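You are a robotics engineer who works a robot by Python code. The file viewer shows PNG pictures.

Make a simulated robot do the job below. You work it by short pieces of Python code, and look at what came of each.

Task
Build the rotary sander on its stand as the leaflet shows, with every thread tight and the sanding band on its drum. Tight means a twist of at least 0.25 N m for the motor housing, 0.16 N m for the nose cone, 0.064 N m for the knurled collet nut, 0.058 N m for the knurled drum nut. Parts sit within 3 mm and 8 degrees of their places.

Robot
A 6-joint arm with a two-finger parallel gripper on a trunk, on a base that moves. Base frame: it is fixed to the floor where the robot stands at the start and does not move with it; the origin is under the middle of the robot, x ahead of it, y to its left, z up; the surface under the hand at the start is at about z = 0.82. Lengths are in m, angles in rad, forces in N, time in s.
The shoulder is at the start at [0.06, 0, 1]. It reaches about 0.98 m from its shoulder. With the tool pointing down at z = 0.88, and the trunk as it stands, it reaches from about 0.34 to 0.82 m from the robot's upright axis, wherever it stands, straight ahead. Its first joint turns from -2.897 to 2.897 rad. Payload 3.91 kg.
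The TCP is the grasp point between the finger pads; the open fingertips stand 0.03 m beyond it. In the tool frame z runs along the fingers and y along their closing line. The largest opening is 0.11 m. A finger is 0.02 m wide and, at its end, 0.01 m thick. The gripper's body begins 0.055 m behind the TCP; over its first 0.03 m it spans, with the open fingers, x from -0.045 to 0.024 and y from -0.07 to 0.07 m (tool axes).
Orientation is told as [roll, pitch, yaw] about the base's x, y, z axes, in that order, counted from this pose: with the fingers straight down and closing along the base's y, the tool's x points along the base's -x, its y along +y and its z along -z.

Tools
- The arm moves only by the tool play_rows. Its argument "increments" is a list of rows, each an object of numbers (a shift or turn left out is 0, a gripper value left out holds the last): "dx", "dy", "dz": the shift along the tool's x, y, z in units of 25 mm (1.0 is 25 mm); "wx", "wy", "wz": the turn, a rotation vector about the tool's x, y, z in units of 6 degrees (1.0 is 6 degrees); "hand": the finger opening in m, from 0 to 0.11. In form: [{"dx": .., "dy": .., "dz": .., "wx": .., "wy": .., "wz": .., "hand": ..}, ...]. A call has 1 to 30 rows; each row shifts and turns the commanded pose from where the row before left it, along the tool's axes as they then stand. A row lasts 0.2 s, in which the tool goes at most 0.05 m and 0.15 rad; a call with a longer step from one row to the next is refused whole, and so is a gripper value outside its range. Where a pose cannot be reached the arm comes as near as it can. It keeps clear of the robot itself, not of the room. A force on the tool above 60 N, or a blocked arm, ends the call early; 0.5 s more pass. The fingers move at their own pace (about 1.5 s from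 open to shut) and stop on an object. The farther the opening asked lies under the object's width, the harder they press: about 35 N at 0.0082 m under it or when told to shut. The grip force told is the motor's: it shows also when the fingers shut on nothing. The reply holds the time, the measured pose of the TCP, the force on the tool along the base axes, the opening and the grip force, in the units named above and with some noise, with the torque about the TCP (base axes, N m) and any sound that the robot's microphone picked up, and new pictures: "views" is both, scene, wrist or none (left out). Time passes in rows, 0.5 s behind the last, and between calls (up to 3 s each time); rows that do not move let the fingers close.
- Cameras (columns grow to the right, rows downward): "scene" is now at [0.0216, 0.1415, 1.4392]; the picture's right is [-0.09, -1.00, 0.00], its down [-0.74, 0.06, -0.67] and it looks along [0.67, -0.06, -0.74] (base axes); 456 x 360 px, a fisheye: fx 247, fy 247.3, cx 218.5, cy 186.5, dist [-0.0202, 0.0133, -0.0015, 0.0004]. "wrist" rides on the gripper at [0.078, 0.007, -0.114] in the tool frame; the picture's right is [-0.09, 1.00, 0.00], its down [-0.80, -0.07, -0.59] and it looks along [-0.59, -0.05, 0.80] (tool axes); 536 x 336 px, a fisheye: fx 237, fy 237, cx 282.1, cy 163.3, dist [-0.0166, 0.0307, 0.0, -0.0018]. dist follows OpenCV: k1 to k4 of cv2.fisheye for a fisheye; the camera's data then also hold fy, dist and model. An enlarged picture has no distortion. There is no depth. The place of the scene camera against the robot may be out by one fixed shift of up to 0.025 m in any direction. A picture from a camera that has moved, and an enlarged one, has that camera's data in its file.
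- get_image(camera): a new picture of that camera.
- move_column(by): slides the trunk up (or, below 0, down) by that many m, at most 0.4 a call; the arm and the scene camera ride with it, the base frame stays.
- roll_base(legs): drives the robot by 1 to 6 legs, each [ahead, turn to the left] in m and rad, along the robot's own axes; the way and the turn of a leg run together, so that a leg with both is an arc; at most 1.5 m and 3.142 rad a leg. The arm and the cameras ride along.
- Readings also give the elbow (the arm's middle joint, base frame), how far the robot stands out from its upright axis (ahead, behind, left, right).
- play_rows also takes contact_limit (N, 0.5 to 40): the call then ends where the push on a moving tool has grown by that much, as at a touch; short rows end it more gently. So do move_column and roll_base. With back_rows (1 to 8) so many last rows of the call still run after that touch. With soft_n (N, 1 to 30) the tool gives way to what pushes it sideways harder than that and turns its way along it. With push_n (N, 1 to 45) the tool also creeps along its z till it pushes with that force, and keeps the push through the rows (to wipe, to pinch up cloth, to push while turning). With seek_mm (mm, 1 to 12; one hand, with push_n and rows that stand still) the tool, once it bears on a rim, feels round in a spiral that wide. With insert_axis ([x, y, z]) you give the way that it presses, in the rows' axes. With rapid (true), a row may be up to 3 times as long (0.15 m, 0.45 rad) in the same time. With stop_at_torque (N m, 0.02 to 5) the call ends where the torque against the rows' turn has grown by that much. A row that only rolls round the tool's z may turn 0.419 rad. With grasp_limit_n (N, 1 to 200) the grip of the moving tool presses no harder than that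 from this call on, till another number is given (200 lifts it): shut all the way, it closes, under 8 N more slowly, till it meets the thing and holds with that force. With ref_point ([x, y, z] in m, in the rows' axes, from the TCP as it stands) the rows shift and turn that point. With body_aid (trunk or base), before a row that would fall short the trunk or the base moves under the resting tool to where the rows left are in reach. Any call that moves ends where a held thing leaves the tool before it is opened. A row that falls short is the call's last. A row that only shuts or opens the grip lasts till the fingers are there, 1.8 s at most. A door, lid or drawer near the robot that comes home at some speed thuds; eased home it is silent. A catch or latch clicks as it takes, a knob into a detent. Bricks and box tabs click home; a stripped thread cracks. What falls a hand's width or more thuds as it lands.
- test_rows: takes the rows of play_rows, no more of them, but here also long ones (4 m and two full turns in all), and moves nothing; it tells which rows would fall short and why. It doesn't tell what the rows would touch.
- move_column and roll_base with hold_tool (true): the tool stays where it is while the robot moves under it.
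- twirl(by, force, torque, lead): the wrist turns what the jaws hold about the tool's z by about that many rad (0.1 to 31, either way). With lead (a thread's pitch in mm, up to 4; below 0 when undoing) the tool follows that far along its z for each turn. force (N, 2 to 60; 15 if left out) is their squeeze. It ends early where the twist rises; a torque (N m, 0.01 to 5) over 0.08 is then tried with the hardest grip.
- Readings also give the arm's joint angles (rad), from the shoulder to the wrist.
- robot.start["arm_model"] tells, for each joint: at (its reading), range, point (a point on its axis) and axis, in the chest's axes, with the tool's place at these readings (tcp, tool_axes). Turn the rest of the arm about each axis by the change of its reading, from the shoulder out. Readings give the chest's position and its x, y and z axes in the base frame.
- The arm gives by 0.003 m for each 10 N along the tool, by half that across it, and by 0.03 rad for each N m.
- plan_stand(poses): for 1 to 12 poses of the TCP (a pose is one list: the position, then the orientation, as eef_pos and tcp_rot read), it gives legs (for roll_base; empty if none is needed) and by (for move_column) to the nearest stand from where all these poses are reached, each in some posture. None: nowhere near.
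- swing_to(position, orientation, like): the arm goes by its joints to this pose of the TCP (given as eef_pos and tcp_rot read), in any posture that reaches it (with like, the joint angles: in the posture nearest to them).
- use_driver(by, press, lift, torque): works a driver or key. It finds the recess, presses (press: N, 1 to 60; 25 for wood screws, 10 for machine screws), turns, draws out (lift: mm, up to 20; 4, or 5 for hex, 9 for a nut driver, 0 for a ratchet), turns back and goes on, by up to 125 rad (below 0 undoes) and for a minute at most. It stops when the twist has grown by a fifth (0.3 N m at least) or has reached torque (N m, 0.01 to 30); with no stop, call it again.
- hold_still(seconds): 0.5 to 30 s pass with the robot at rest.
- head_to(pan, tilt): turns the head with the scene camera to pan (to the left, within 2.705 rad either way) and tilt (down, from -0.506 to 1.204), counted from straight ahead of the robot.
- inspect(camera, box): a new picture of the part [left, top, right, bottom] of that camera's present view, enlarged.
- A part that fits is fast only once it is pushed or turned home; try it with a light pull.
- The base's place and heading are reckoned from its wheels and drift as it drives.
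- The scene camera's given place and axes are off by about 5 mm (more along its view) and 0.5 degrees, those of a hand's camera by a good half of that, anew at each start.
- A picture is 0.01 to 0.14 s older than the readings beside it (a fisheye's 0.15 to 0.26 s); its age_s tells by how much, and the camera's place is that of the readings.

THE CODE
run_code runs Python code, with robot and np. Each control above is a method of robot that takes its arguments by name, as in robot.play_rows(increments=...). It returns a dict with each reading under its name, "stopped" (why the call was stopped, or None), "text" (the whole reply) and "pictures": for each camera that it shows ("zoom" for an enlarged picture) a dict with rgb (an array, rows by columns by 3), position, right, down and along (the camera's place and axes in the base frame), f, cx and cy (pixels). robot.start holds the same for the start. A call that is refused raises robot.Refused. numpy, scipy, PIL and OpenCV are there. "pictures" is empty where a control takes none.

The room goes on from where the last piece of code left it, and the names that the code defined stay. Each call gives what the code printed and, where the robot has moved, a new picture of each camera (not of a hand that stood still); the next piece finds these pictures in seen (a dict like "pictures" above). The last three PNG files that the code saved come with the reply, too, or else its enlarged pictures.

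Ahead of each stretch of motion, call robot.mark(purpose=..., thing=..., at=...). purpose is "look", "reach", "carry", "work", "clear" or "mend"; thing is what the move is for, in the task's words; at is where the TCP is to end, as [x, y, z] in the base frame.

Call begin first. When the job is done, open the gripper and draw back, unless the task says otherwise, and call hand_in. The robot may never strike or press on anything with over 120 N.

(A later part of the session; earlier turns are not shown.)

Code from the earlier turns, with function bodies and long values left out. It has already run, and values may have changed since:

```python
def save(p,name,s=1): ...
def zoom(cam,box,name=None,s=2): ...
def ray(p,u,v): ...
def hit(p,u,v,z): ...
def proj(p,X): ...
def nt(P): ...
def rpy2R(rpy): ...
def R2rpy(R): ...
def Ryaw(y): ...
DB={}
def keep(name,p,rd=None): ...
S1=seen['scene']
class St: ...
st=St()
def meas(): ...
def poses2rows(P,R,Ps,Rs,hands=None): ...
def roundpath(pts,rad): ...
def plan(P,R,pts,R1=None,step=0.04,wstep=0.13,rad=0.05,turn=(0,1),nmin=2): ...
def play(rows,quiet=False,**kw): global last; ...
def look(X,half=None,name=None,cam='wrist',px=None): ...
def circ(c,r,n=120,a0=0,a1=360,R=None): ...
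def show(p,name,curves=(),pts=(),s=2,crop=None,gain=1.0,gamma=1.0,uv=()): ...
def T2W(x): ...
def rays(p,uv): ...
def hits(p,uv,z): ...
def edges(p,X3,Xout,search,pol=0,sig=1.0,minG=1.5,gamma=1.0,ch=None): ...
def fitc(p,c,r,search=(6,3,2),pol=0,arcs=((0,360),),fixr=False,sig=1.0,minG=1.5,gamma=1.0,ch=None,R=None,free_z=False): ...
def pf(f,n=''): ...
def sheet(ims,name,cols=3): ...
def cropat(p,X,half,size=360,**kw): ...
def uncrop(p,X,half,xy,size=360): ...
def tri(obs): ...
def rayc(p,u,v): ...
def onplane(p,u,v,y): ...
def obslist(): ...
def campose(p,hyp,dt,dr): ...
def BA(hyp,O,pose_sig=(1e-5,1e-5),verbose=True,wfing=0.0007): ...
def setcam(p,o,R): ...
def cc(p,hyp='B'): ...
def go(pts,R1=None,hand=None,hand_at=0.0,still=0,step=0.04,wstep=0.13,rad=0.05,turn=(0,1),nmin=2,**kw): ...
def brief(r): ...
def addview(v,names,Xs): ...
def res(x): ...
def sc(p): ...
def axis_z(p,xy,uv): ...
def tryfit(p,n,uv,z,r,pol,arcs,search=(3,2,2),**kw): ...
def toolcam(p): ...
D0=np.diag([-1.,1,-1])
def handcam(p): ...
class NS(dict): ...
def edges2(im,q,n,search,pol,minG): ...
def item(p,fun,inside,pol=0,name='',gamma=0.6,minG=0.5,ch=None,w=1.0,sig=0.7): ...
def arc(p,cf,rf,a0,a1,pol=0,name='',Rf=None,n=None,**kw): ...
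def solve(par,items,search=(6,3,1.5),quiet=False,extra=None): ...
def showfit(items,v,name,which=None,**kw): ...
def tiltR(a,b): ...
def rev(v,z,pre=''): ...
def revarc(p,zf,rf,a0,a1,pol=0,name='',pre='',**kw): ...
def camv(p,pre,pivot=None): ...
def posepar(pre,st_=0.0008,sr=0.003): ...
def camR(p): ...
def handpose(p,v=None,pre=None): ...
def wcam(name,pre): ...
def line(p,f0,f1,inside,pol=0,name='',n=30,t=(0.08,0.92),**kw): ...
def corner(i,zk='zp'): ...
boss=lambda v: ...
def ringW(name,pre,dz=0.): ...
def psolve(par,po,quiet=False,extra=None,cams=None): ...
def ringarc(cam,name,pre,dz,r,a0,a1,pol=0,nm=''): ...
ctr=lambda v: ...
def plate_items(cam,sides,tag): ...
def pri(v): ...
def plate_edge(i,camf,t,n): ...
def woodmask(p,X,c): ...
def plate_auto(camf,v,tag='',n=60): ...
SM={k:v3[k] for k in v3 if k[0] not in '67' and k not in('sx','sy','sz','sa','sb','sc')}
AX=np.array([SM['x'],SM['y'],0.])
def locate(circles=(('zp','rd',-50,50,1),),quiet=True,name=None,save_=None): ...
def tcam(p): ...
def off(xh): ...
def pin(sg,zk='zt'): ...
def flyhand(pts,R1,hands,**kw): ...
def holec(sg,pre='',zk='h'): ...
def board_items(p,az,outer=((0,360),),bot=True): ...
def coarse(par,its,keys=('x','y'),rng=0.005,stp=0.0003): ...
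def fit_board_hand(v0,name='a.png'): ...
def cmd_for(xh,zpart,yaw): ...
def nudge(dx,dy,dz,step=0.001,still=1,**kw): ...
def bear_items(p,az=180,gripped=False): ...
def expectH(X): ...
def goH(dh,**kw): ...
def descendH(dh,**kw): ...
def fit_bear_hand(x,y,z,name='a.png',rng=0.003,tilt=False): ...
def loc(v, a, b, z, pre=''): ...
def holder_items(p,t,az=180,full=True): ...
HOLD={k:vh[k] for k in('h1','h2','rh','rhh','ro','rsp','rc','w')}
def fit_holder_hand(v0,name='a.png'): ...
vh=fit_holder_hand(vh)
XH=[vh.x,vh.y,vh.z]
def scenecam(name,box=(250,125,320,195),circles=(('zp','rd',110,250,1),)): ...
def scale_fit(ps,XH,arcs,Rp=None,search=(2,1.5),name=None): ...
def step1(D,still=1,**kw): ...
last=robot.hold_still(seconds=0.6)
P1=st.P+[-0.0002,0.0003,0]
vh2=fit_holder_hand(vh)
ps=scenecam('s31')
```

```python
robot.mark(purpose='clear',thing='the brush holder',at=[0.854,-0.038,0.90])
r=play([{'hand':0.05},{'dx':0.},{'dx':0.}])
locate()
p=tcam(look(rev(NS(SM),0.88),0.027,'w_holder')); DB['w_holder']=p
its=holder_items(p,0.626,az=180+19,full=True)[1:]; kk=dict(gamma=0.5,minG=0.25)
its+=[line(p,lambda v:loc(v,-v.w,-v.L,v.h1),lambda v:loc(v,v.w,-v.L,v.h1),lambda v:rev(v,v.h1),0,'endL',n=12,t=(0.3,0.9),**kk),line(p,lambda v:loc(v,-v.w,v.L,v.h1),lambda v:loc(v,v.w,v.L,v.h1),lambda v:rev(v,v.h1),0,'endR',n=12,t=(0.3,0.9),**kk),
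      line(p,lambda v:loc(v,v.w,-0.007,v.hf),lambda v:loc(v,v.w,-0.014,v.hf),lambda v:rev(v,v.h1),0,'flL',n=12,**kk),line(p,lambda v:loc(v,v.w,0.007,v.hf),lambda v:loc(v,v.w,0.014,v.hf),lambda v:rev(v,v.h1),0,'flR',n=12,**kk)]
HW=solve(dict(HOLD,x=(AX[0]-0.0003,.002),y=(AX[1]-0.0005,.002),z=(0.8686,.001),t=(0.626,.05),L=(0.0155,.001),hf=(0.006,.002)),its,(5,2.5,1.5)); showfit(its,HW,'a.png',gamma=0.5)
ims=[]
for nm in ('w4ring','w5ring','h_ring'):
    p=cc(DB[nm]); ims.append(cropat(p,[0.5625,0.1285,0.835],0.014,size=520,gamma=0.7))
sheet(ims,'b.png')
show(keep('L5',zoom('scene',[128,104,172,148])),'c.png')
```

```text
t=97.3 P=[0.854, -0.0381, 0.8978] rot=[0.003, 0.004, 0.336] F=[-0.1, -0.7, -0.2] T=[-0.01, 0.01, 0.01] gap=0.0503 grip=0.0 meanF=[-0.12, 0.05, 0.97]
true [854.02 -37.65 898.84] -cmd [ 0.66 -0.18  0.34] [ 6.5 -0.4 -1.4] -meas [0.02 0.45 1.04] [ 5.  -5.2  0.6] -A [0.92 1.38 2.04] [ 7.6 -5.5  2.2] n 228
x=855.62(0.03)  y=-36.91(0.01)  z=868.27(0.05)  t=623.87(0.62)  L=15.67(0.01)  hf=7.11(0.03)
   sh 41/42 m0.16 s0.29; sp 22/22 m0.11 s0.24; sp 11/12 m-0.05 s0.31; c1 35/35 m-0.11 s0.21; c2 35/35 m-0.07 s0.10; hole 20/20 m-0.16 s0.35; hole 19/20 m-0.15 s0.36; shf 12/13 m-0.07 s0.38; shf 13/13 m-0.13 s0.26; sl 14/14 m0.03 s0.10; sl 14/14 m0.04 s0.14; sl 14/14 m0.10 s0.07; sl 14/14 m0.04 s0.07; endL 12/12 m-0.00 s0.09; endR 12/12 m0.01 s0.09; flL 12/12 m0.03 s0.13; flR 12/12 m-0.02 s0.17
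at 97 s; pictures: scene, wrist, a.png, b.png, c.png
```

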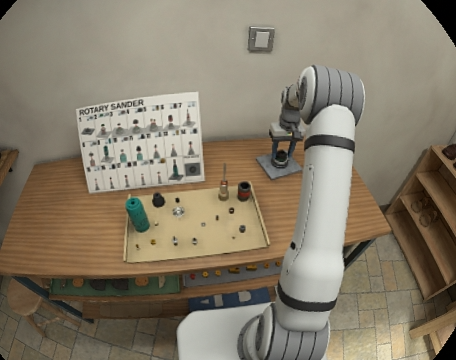

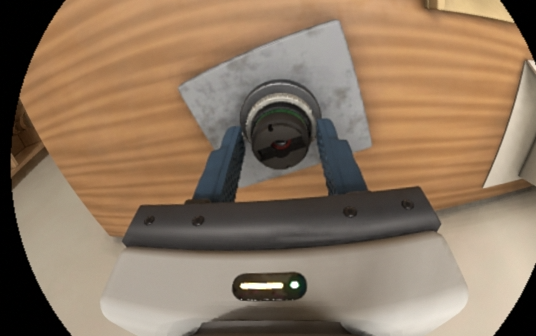

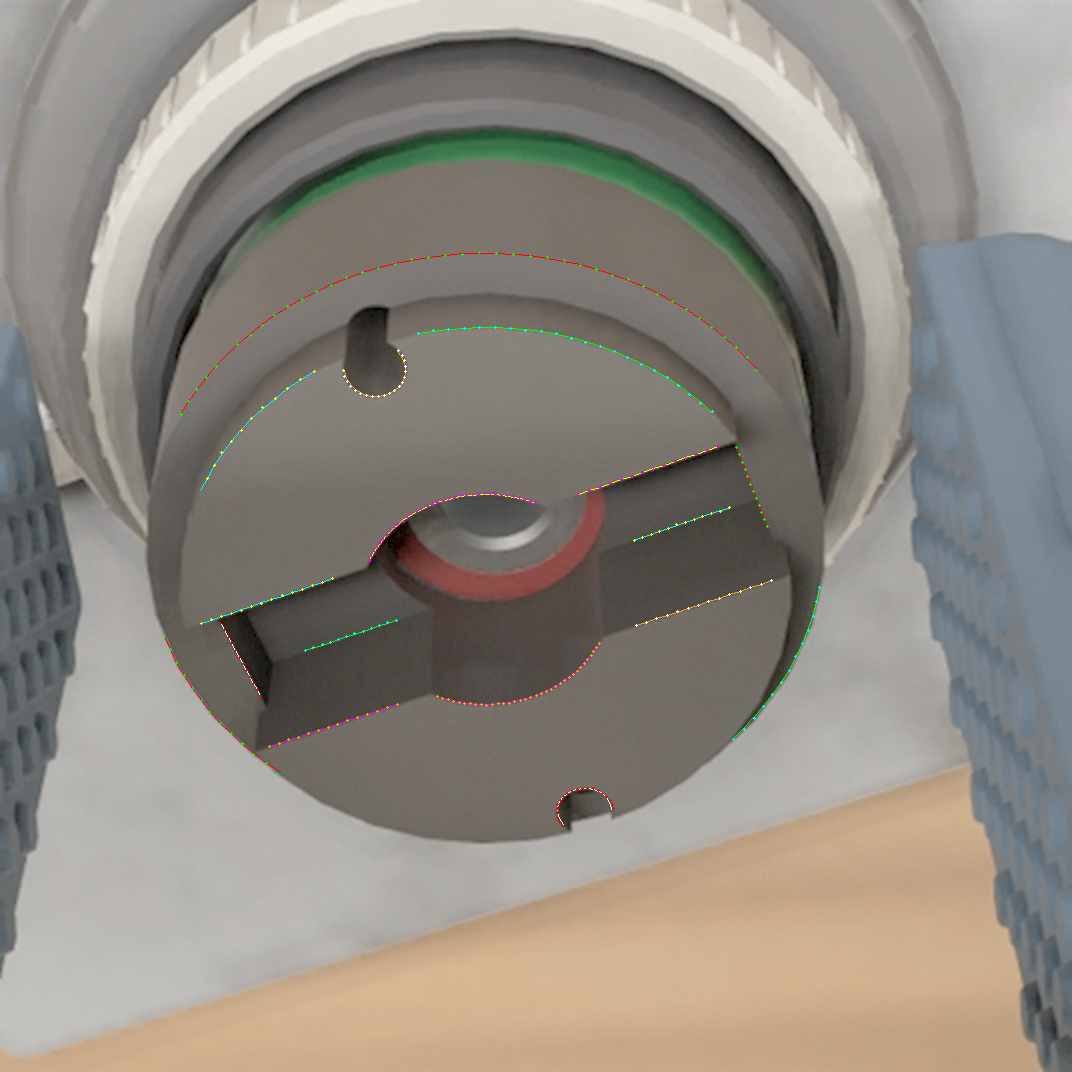

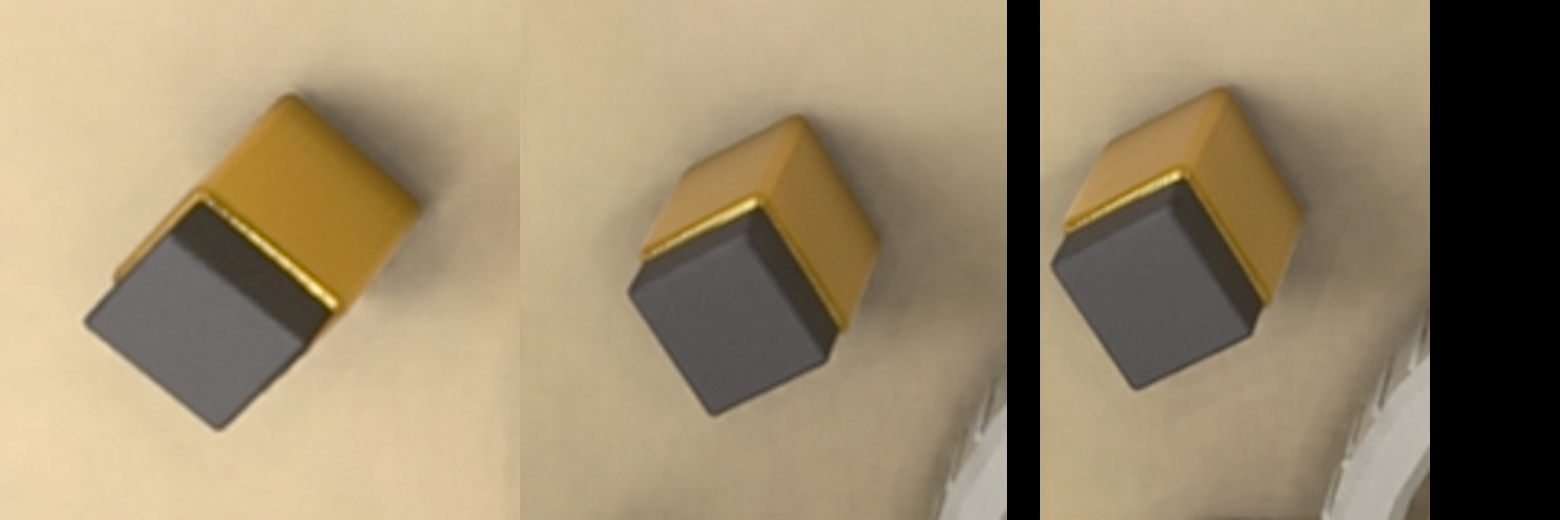

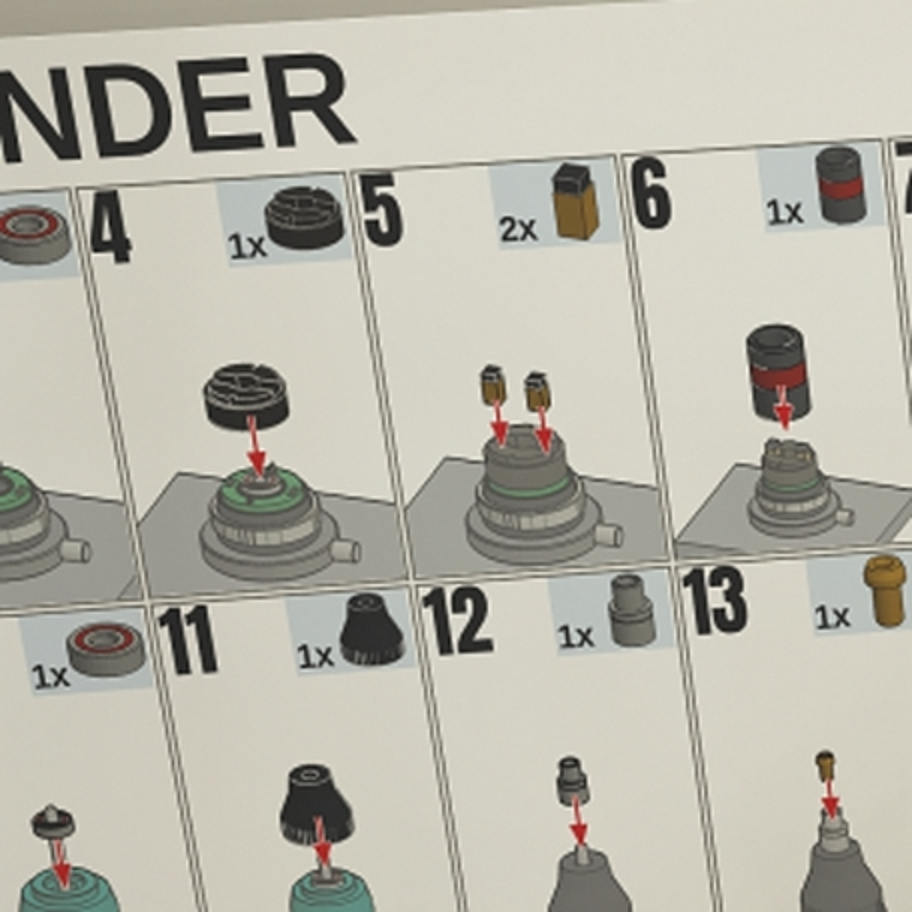

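```python
def bpt(sa,sb,zk,top=True):
    def f(v):
        a,b=(v.ca,v.cb) if top else (v.ba,v.bb); z=v[zk] if isinstance(zk,str) else zk
        return loc(v,sa*a,sb*b,z)
    return f
p4=cc(DB['w4ring']);p5=cc(DB['w5ring'])
def uc(nm,x,y,X=[0.5625,0.1285,0.835],half=0.014,size=520):
    p=cc(DB[nm]); u,v=proj(p,X); h=int(half/np.linalg.norm(np.array(X)-p['position'])*p['f']); x0=max(int(u-h),0);y0=max(int(v-h),0); s=size/(2*h)
    return tuple(((np.array([x,y])+0.5)/s-0.5+[x0,y0]+0.25)*2)
for nm,p,pts in (('w4ring',p4,[(85,321),(175,232),(307,344),(219,431),(204,200),(337,312),(290,92),(423,207)]),('w5ring',p5,[(108,292),(228,230),(310,358),(194,417),(238,203),(325,332),(280,113),(363,243)])):
    fs_=[bpt(-1,-1,'h'),bpt(-1,1,'h'),bpt(1,1,'h'),bpt(1,-1,'h'),bpt(-1,1,'hb'),bpt(1,1,'hb'),bpt(-1,1,0,False),bpt(1,1,0,False)]
    vb1=psolve(dict(x=(0.5625,.005),y=(0.128,.005),z=0.828,t=(0.33,.2),h=(0.014,.004),hb=(0.010,.004),ca=(0.0036,.001),cb=(0.0032,.001),ba=(0.004,.001),bb=(0.0035,.001)),[(p,f,*uc(nm,*q)) for f,q in zip(fs_,pts)])
p=cc(DB['w2arm']); 
cs=[hit(p,u/2-.25,v/2-.25,0.842) for u,v in ((718,303),(752,343),(717,371),(683,331))]; print(np.array(cs)*1000); 
for i in range(4): dd=cs[(i+1)%4]-cs[i]; print(np.linalg.norm(dd)*1000,np.degrees(np.arctan2(dd[1],dd[0])))
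print('centre',np.mean(cs,0))
its=[revarc(p,0,'r',90,200,0,'foot'),revarc(p,'h','r',90,220,0,'top')]
va=solve(dict(x=(0.652,.003),y=(0.1275,.003),z=0.828,r=(0.015,.002),h=(0.022,.005)),its,(8,4,2)); 
showfit(its,va,'a.png')
print([hit(p,402/2,886/2,z) for z in (0.972,0.976,0.98)])
show(p,'b.png',crop=(325,115,395,195),s=10)
```

```text
x=561.97(0.33)  y=129.22(0.87)  t=308.21(10.46)  h=16.02(1.32)  hb=12.53(1.37)  ca=3.54(0.06)  cb=3.39(0.08)  ba=3.89(0.12)  bb=3.07(0.92)
   res [-0.   0.1 -0.4 -0.2  0.2  0.  -0.  -0.2 -0.1 -0.2 -0.6 -0.4  0.7  0.3  0.4  0.7]
x=562.36(0.13)  y=129.07(0.13)  t=329.86(9.83)  h=15.42(0.38)  hb=12.10(0.42)  ca=3.61(0.05)  cb=3.43(0.06)  ba=3.90(0.08)  bb=3.48(0.18)
   res [-0.2 -0.1 -0.4 -0.1  0.6  0.1  0.2  0.   0.5  0.3 -0.7 -0.3  0.1 -0.  -0.1  0.1]
[[668.7682 145.8039 842.    ]
 [676.1692 147.6851 842.    ]
 [678.3684 141.46   842.    ]
 [670.886  139.6333 842.    ]]
7.636335511187843 14.261754887739098
6.602168042788006 -70.54275821251807
7.702131594492368 -166.2804843447512
6.523912855256108 108.94274546070599
centre [0.6735 0.1436 0.842 ]
x=651.33(0.18)  y=130.20(0.12)  r=14.90(0.17)  h=27.94(0.20)
   foot 23/42 m0.20 s0.74; top 25/50 m0.06 s0.78
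[array([0.6515, 0.1273, 0.972 ]), array([0.6486, 0.1295, 0.976 ]), array([0.6457, 0.1317, 0.98  ])]
at 97 s; pictures: a.png, b.png
```

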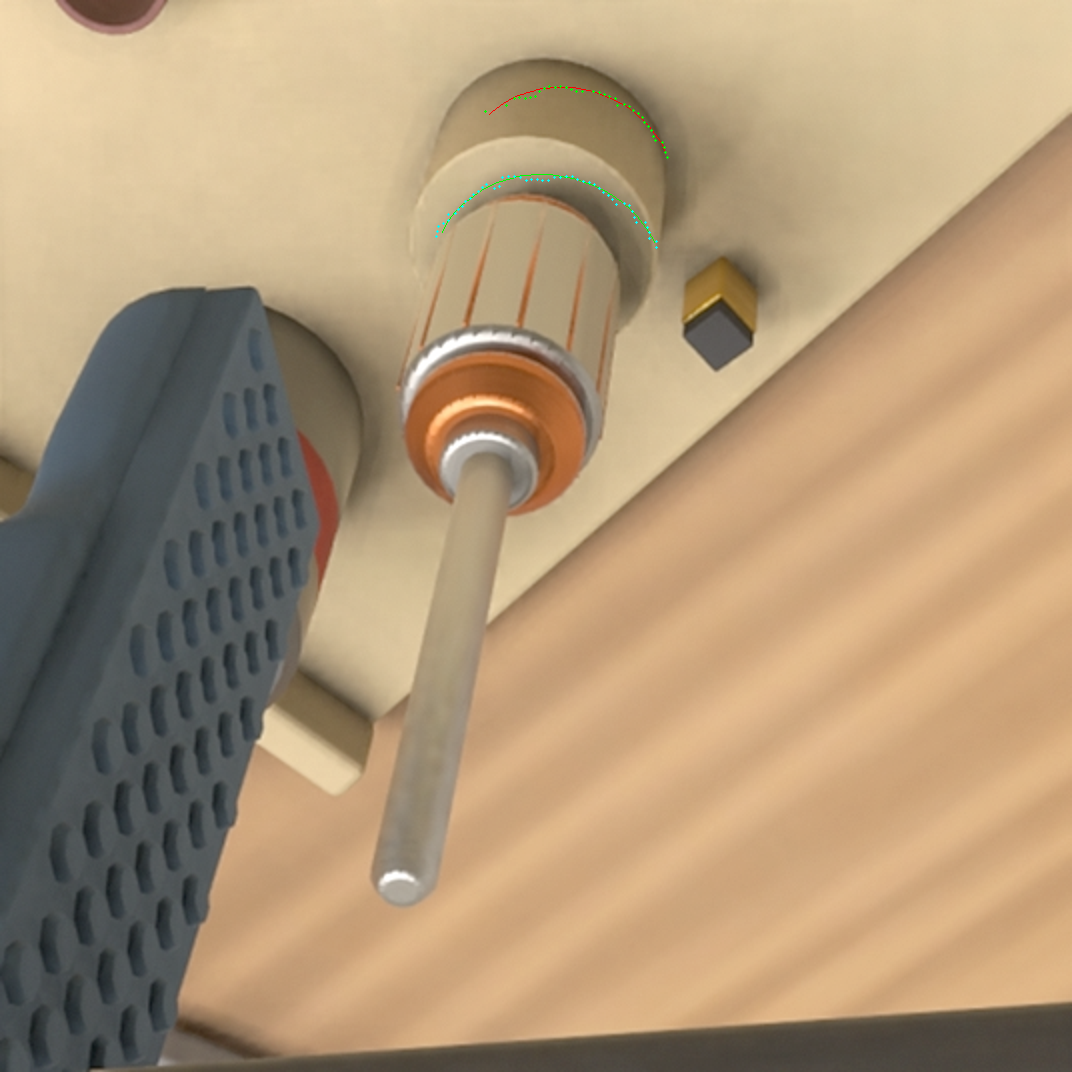

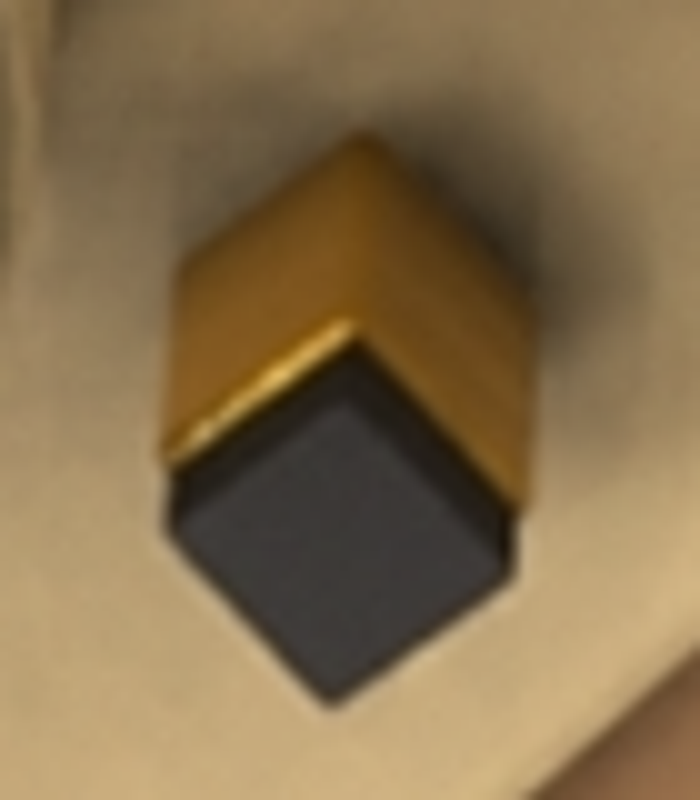

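```python
def boxl(x0,x1,y0,y1,z0,z1):
    c=[(x0,y0,z0),(x1,y0,z0),(x1,y1,z0),(x0,y1,z0),(x0,y0,z0),(x0,y0,z1),(x1,y0,z1),(x1,y0,z0),(x1,y0,z1),(x1,y1,z1),(x1,y1,z0),(x1,y1,z1),(x0,y1,z1),(x0,y1,z0),(x0,y1,z1),(x0,y0,z1)]
    return np.array(c,float)
def overlay_hand(nm,out,shift=(0,0,0)):
    p=sc(DB[nm]); P,R=handpose(DB[nm]); P=P+shift; g=DB[nm]['gap']/2; W=lambda a:a@R.T+P
    cur=[W(boxl(-.024,.024,-.066,.066,.055,.073)),W(boxl(-.024,.024,-.066,.066,.073,.098)),W(circ([0,0,.098],.036)),W(circ([0,0,.125],.04)),W(boxl(-.01,.01,g,g+.01,-.03,.0)),W(boxl(-.01,.01,-g-.01,-g,-.03,0)),W(boxl(.024,.045,-.012,.012,.07,.11))]
    return show(p,out,cur,pts=[W(np.array([[-.081,.008,.114]]))],gamma=0.7)
overlay_hand('s2f','a.png'); overlay_hand('s20','b.png'); 
p=sc(S1); print('leaflet bottom',nt(hit(p,204,184,0.823)),nt(hit(p,89,192,0.823)))
for z in (1.0,1.04,1.08): print(z,nt(hit(sc(S1),199,92,z)),nt(hit(sc(S1),76,107,z)))
```

```text
leaflet bottom [ 0.724 -0.064  0.823] [0.741 0.358 0.823]
1.0 [ 1.057 -0.08   1.   ] [1.084 0.456 1.   ]
1.04 [ 0.975 -0.076  1.04 ] [0.999 0.411 1.04 ]
1.08 [ 0.892 -0.072  1.08 ] [0.914 0.366 1.08 ]
at 97 s; pictures: a.png, b.png
```

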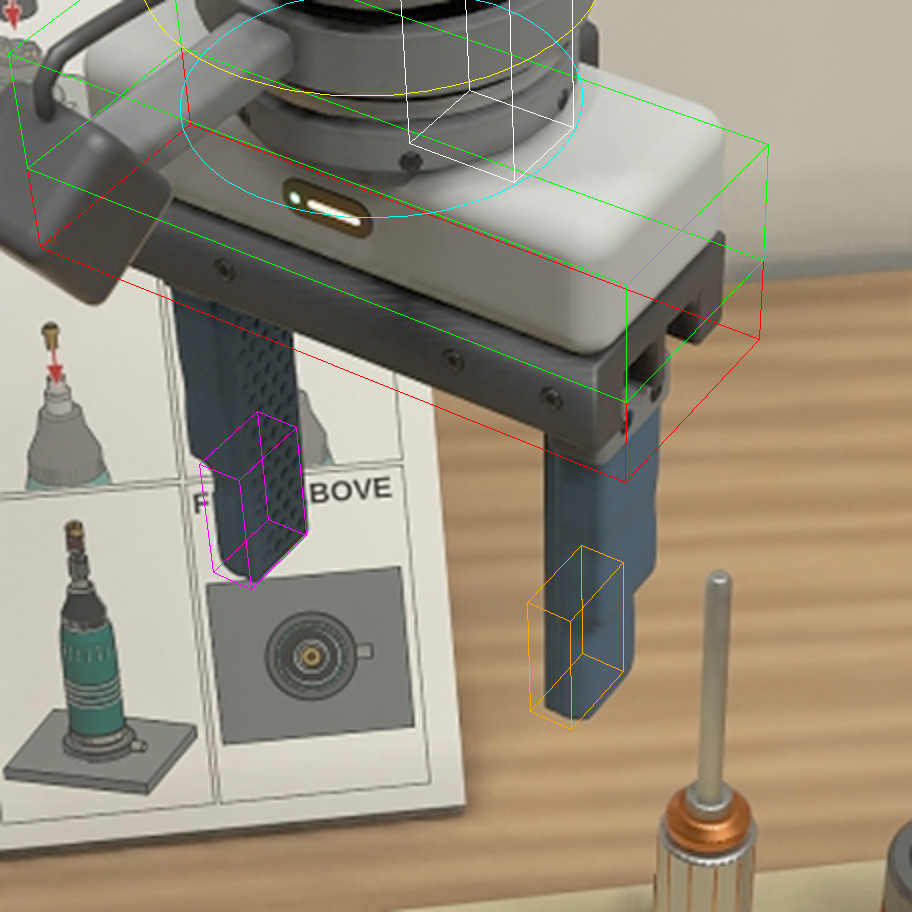

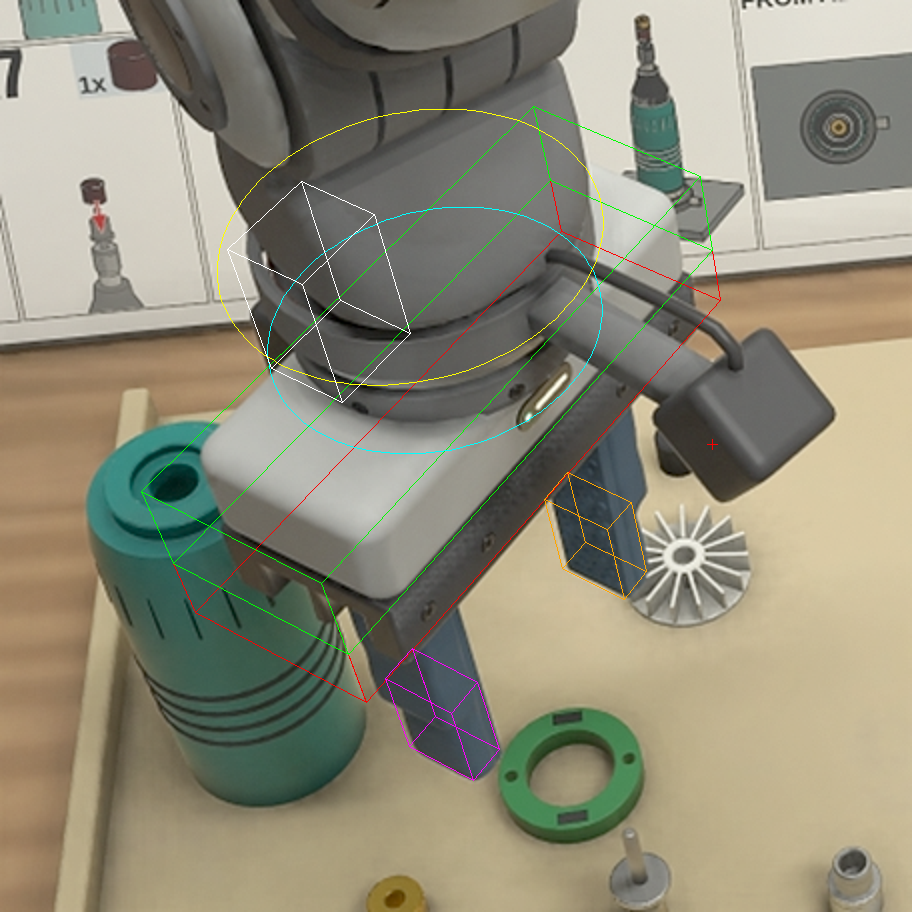

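```python
br=np.array([0.5622,0.1291,0.828]); yaw=0.32-np.pi/2
robot.mark(purpose='reach',thing='the first brush',at=[br[0],br[1],0.867])
r=flyhand([[st.P[0],st.P[1],1.02],[br[0]-0.0005,br[1],1.02],[br[0]-0.0005,br[1],0.884]],Ryaw(yaw),[(0.15,0.02)],rad=0.07,turn=(0.15,0.8),still=4)
e=expectH(br); print(e*1000)
ph=handcam(look(br+[0,0,0.008],0.015,'h_br1')); u=proj(ph,e+[0,0,0.008]); show(ph,'a.png',pts=[e],crop=(u[0]-100,u[1]-100,u[0]+100,u[1]+100),s=5,gamma=0.6); print(int(u[0]-100),int(u[1]-100))
q=cc(look([0.665,0.138,0.85],0.05,'w40arm')); show(q,'b.png',gamma=0.8)
```

```text
t=102.6 P=[0.5631, 0.1288, 0.8839] rot=[0.0, 0.003, -1.254] F=[0.6, -0.8, 0.2] T=[0.01, 0.02, -0.02] gap=0.0196 grip=0.1 meanF=[-0.09, 0.16, 0.06]
  rows 26 meas-cmd [ 1.4 -0.3 -0.1]
[ -0.3977  -0.7618 -55.9014]
151 214
at 103 s; pictures: scene, wrist, a.png, b.png
```

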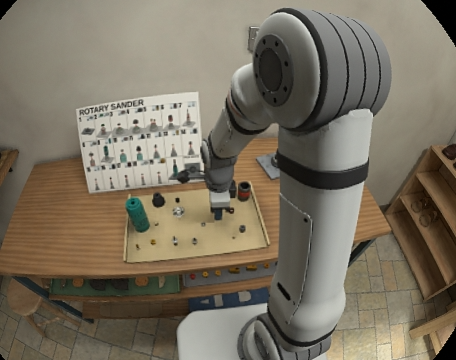

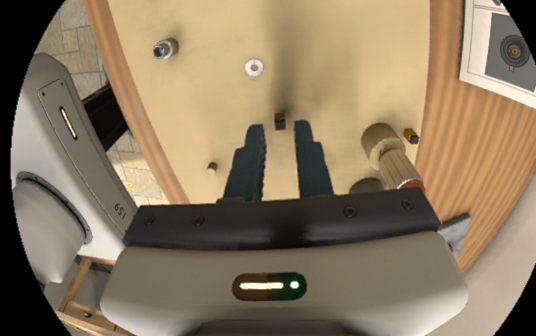

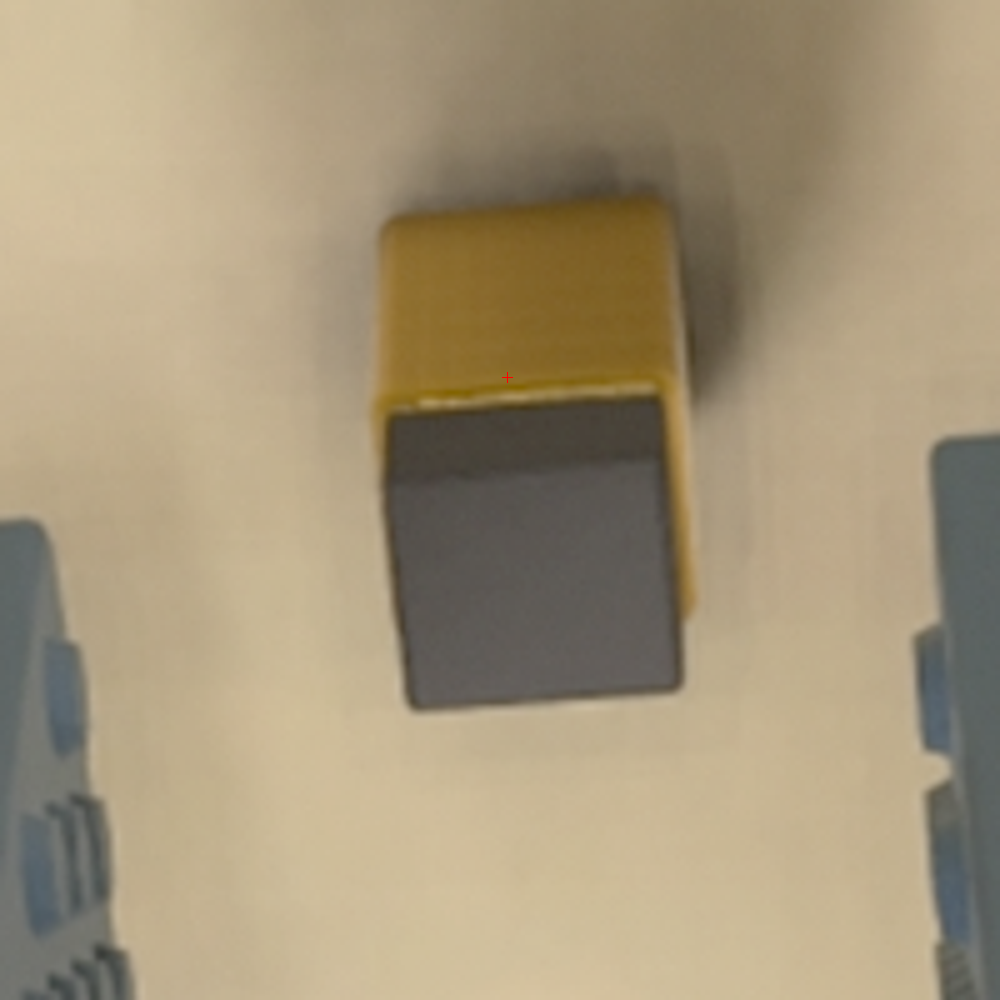

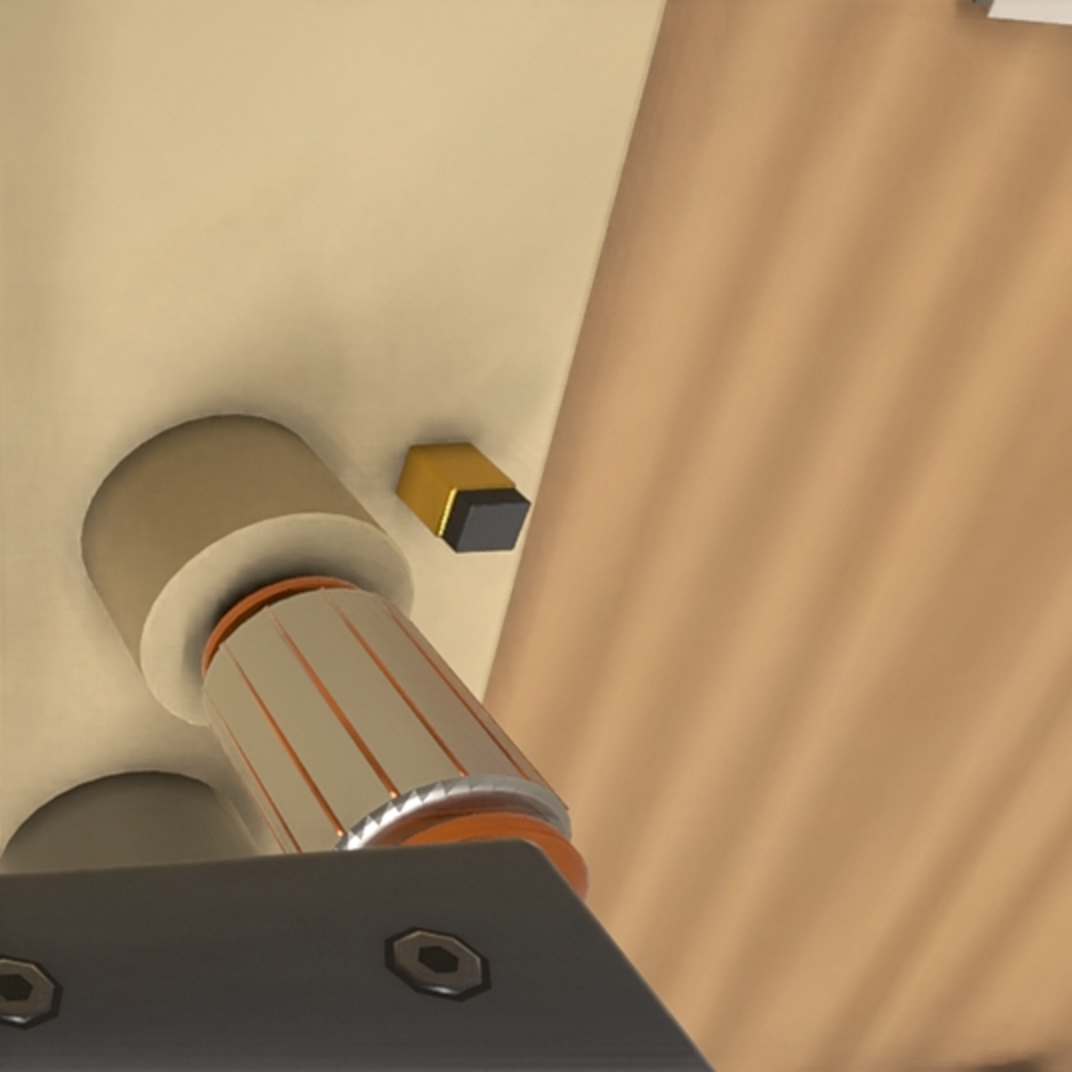

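```python
def brush_items(p,sides=True,bottom=True):
    k=dict(gamma=0.6,minG=0.3,n=14,t=(0.15,0.85)); ins=lambda v:rev(v,v.h)
    T=lambda sa,sb:(lambda v:loc(v,sa*v.ca,sb*v.cb,v.h))
    its=[line(p,T(-1,-1),T(-1,1),ins,-1,'near',**k),line(p,T(1,-1),T(1,1),ins,0,'far',**k)]
    if sides: its+=[line(p,T(-1,-1),T(1,-1),ins,0,'l',**k),line(p,T(-1,1),T(1,1),ins,0,'r',**k)]
    its+=[line(p,lambda v:loc(v,-v.ca,-v.cb,v.hb),lambda v:loc(v,-v.ca,v.cb,v.hb),ins,1,'base',**k)]
    if bottom: its+=[line(p,lambda v:loc(v,-v.ba,-v.bb,0.0003),lambda v:loc(v,-v.ba,v.bb,0.0003),ins,0,'bot',**k)]
    kk=dict(k,ch=[0.5,0.5,-1],gamma=1)
    its+=[line(p,lambda v,s=s:loc(v,-v.ba+0.0002,s*v.bb,0.0005),lambda v,s=s:loc(v,-v.ba+0.0002,s*v.bb,v.hb-0.0005),lambda v:loc(v,-v.ba,0,0.005),-1,'sil',**kk) for s in(-1,1)]
    return its
cv=lambda x,y:(((np.array([x,y])+0.5)/5-0.5+[151,214]+0.25)*2)
vq=psolve(dict(x=(0.,.005),y=(0.,.005),z=-0.0559,t=(0.,.2),h=(0.0155,.004),hb=(0.012,.004),ca=(0.0035,.001),cb=(0.0035,.001),ba=(0.004,.0003),bb=(0.004,.001)),
 [(ph,f,*cv(*q)) for f,q in ((bpt(-1,-1,'h'),(386,485)),(bpt(-1,1,'h'),(666,458)),(bpt(1,1,'h'),(683,690)),(bpt(1,-1,'h'),(409,714)),(bpt(-1,-1,'hb'),(387,415)),(bpt(-1,1,'hb'),(664,393)),(bpt(-1,-1,0,False),(382,218)),(bpt(-1,1,0,False),(671,196)))])
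its=brush_items(ph)
vb1=solve({k:((vq[k],0.002 if k!='t' else 0.1) if k not in('z','ba') else vq[k]) for k in vq},its,(2,1.5)); showfit(its,vb1,'a.png',crop=(151,214,351,414),s=5)
vq2=psolve(dict(x=(0.6735,.005),y=(0.1436,.005),z=0.828,t=(-1.28,.2),h=(vb1.h,.0005),hb=(0.012,.001),ca=(0.0035,.001),cb=(0.0035,.001),ba=(0.004,.001),bb=(0.004,.001)),
 [(q,f,*uv) for f,uv in ((bpt(-1,-1,'h'),(472,505)),(bpt(-1,1,'h'),(531,502)),(bpt(1,1,'h'),(514,549)),(bpt(1,-1,'h'),(455,553)),(bpt(-1,-1,0,False),(411,445)),(bpt(-1,1,0,False),(470,442)),(bpt(1,-1,0,False),(396,491)))])
its=[revarc(q,0,'r',120,230,0,'foot'),revarc(q,'h','r',70,270,0,'top')]
c=hit(q,277/2,620/2,0.853)
va=solve(coarse(dict(x=(c[0],.003),y=(c[1],.003),z=0.828,r=(0.0155,.002),h=(0.025,.005)),its,rng=0.003),its,(10,5,2)); showfit(its,va,'b.png')
```

```text
x=-1.47(0.29)  y=0.21(0.05)  t=-3.45(8.09)  h=14.99(0.58)  hb=11.04(0.61)  ca=3.34(0.06)  cb=3.63(0.04)  ba=3.95(0.28)  bb=3.99(0.07)
   res [-0.3 -0.5 -0.1  0.5  0.4  0.3  0.3 -0.3  0.1 -0.  -0.1  0.  -0.1  0.1 -0.1 -0.1]
x=-1.71(0.02)  y=0.27(0.02)  t=1.63(5.48)  h=15.51(0.06)  hb=11.38(0.08)  ca=3.32(0.02)  cb=3.79(0.02)  bb=4.03(0.02)
   near 14/14 m0.01 s0.42; far 14/14 m-0.03 s0.09; l 14/14 m0.03 s0.13; r 9/14 m-0.22 s0.71; base 14/14 m-0.04 s0.14; bot 14/14 m-0.01 s0.24; sil 14/14 m-0.07 s0.11; sil 14/14 m0.20 s0.50
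x=675.89(0.14)  y=146.56(0.10)  t=-1287.31(16.56)  h=15.65(0.20)  hb=12.00(1.00)  ca=3.34(0.11)  cb=3.57(0.09)  ba=3.47(0.14)  bb=3.77(0.12)
   res [ 0.  -0.2  0.4 -0.1 -0.1  0.1  0.2 -0.6 -0.2  0.1 -0.3  0.2 -0.1  0.6]
x=650.05(0.05)  y=132.09(0.03)  r=15.94(0.03)  h=25.60(0.05)
   foot 42/42 m0.00 s0.11; top 74/77 m0.01 s0.26
at 103 s; pictures: a.png, b.png
```

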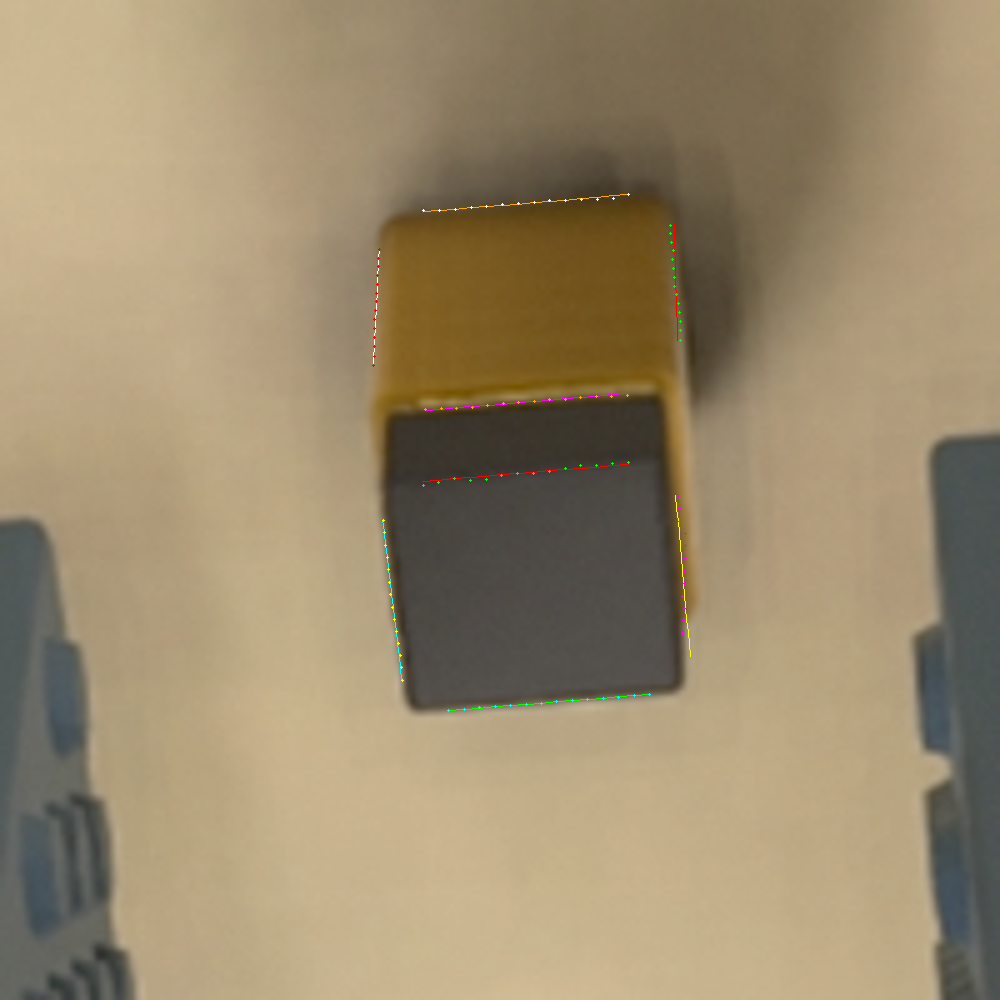

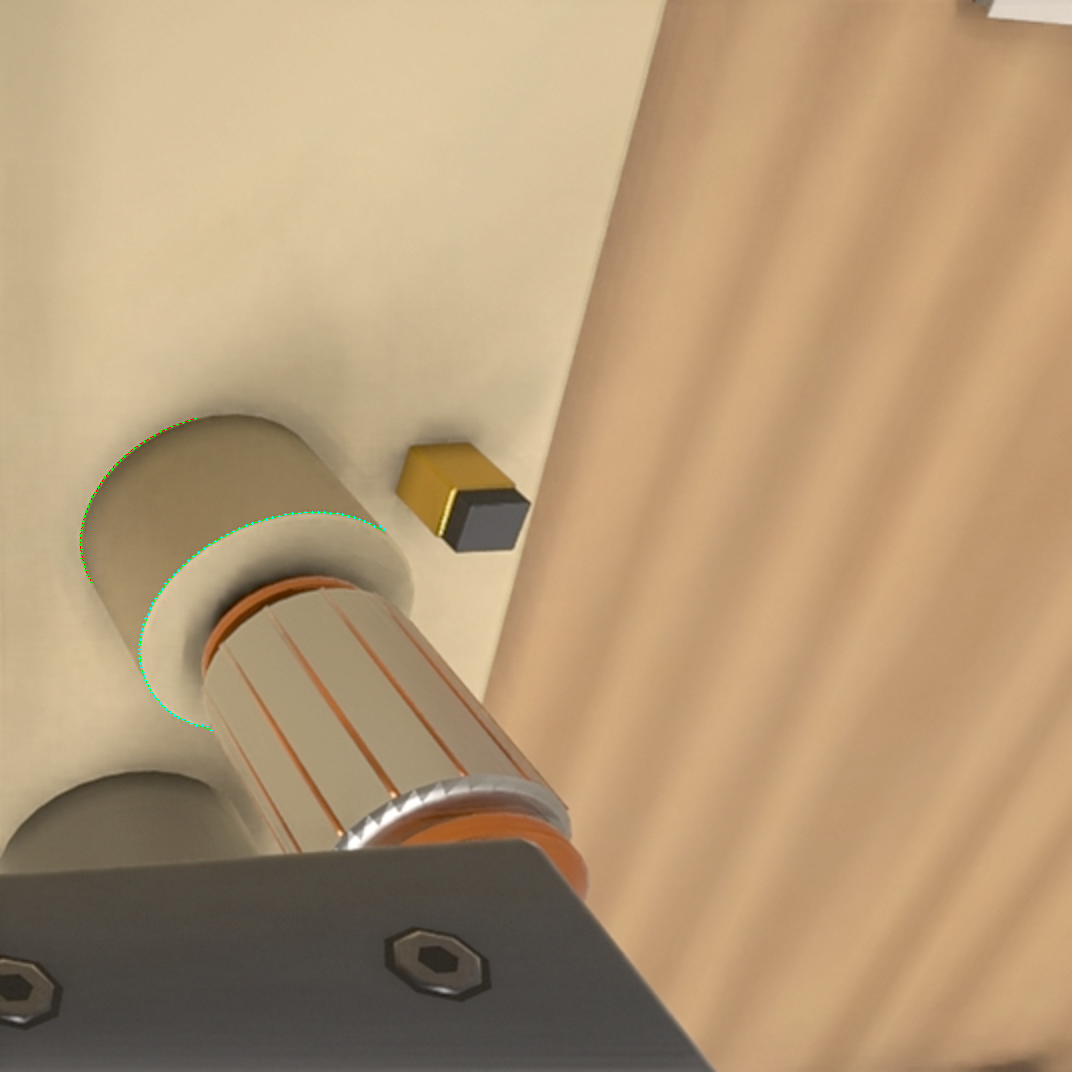

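```python
BRU=dict(h=0.0158,hb=0.0118,ca=0.00332,cb=0.00365,ba=0.0037,bb=0.00403)
r=descendH([-0.0017,0.0002,-0.0178],hand=0.015,hand_at=0.5,step=0.007,still=1)
r=play([{'hand':0.0},{'dx':0.},{'dx':0.}],grasp_limit_n=10)
ph=handcam(look(T2W([0,0,0.028]),0.015,'h_br2')); u=proj(ph,[0,0,-0.028]); show(ph,'a.png',[np.array([loc(NS(x=0,y=0,z=-0.0383,t=0),a*0.00332,b*0.00365,0.0158) for a,b in ((-1,-1),(-1,1),(1,1),(1,-1),(-1,-1))])],crop=(u[0]-100,u[1]-100,u[0]+100,u[1]+100),s=5,gamma=0.6); print(int(u[0]-100),int(u[1]-100))
```

```text
t=103.7 P=[0.5616, 0.1303, 0.8672] rot=[0.0, 0.003, -1.254] F=[0.2, 0.0, -0.2] T=[0.0, -0.02, 0.0] gap=0.0147 grip=0.0
  rows 5 meas-cmd mm [ 0.24 -0.48  1.  ] mrad [ 2.8  0.9 -3.2]
t=105.1 P=[0.5617, 0.1298, 0.8666] rot=[-0.002, 0.003, -1.254] F=[-0.5, 0.0, -0.1] T=[0.0, 0.01, 0.0] gap=0.007 grip=25.1 meanF=[-0.24, -0.16, 0.41]
159 194
at 105 s; pictures: scene, wrist, a.png
```

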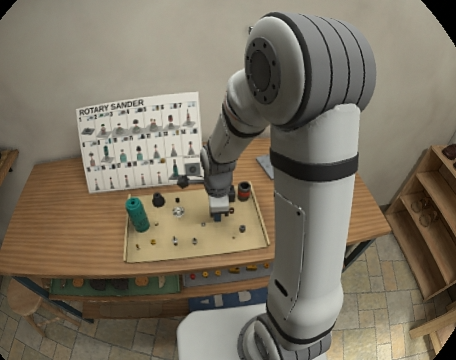

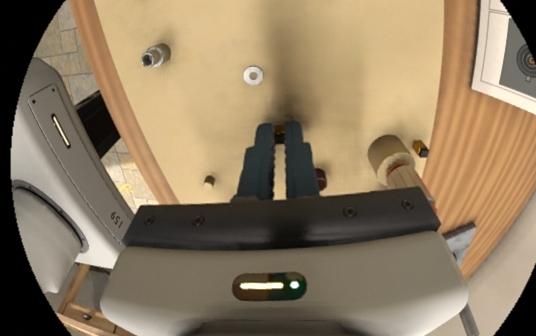

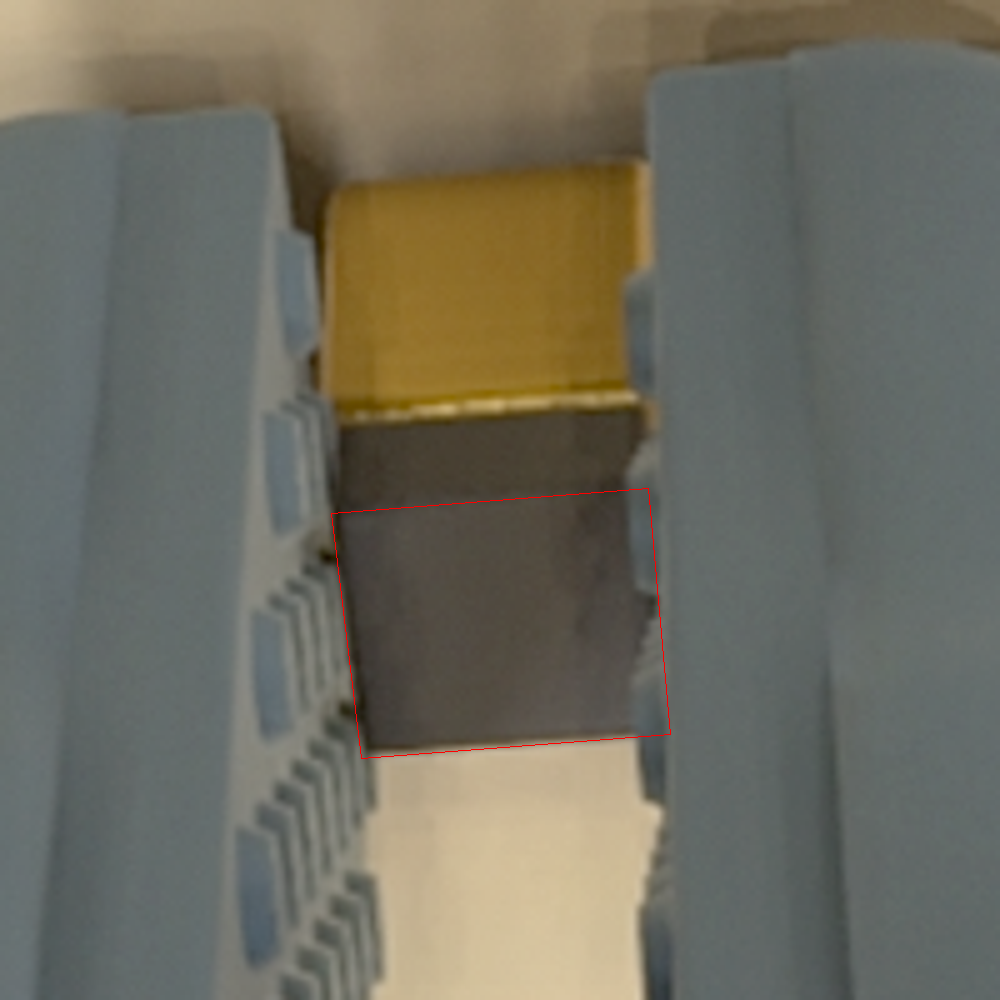

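```python
OFFS=np.array([0.0005,-0.0002,0.0004])
def cmd_at(X,xh,R): return np.array(X)-(R@D0)@np.array(xh)-OFFS
XH=np.array([0,0,-0.0383]); yaw=HW.t-np.pi/2
def slotpt(b,z): X=loc(HW,0,b,0); X[2]=z; return X
def slotoff(XH):
    X=st.tP+st.tR@np.array(XH); d=X-np.array([HW.x,HW.y,0]); c,s=np.cos(HW.t),np.sin(HW.t)
    a,b=d[0]*c+d[1]*s,-d[0]*s+d[1]*c; print('  across %.2f along %.2f z %.2f'%(a*1000,b*1000,d[2]*1000),'yaw err',np.arctan2(st.tR[1,0],st.tR[0,0])-HW.t); return X
cmd=cmd_at(slotpt(-0.0112,0.8878),XH,Ryaw(yaw))
robot.mark(purpose='carry',thing='the first brush',at=list(cmd-[0,0,0.012]))
r=go([[st.P[0],st.P[1],1.028],[cmd[0],cmd[1],1.028],cmd],Ryaw(yaw),rad=0.07,turn=(0.25,0.8),still=4)
locate(quiet=False); X=slotoff(XH)
def brush_wire(P,R,XH,t=0.,Rb=None):
    v=NS(x=0,y=0,z=0,t=t); o=[]; Rb=np.eye(3) if Rb is None else Rb
    for (a,b,z) in ((BRU['ca'],BRU['cb'],BRU['h']),(BRU['ba'],BRU['bb'],0)):
        o.append((np.array([loc(v,sa*a,sb*b,z) for sa,sb in ((-1,-1),(-1,1),(1,1),(1,-1),(-1,-1))])@Rb.T+XH)@R.T+P)
    return o
slotw=np.array([loc(HW,sa*HW.w,sb*HW.L,HW.h2) for sa,sb in ((-1,-1),(-1,1),(1,1),(1,-1),(-1,-1))])
p=tcam(look(X,0.025,'tmp')); show(p,'a.png',brush_wire(st.tP,st.tR,XH)+[slotw],gamma=0.55)
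ps=scenecam('s40'); show(ps,'b.png',brush_wire(st.tP,st.tR,XH)+[slotw],gamma=0.5,crop=(130,130,290,290),s=6)
```

```text
t=109.6 P=[0.8627, -0.0457, 0.9232] rot=[-0.001, -0.003, -0.944] F=[1.2, -0.1, -0.9] T=[0.0, 0.0, 0.01] gap=0.007 grip=25.2 meanF=[0.12, -0.2, -0.04]
  rows 22 meas-cmd mm [ 1.04  0.1  -2.5 ] mrad [-3.  -0.9  2.9]
hx=0.04(0.21)  hy=0.06(0.21)  hz=1.36(0.07)  ha=1.58(2.09)  hb=-2.75(1.91)  hc=2.35(0.48)
   e0 5/5 m0.20 s0.06; e0 14/14 m-0.01 s0.05; e1 37/37 m0.00 s0.10; e1 20/20 m-0.06 s0.08; e2 60/60 m0.08 s0.11; e3 60/60 m-0.05 s0.06; zp 38/38 m-0.24 s0.18
true [862.74 -45.64 924.56] -cmd [ 1.08  0.16 -1.14] [-1.4 -3.7  5.3] -meas [0.04 0.06 1.36] [ 1.6 -2.7  2.3] -A [ 0.1   0.62 -0.18] [-0.4 -4.4  1.8] n 234
  across 0.76 along -11.38 z 886.26 yaw err -1.5655336914581468
at 110 s; pictures: scene, wrist, a.png, b.png
```

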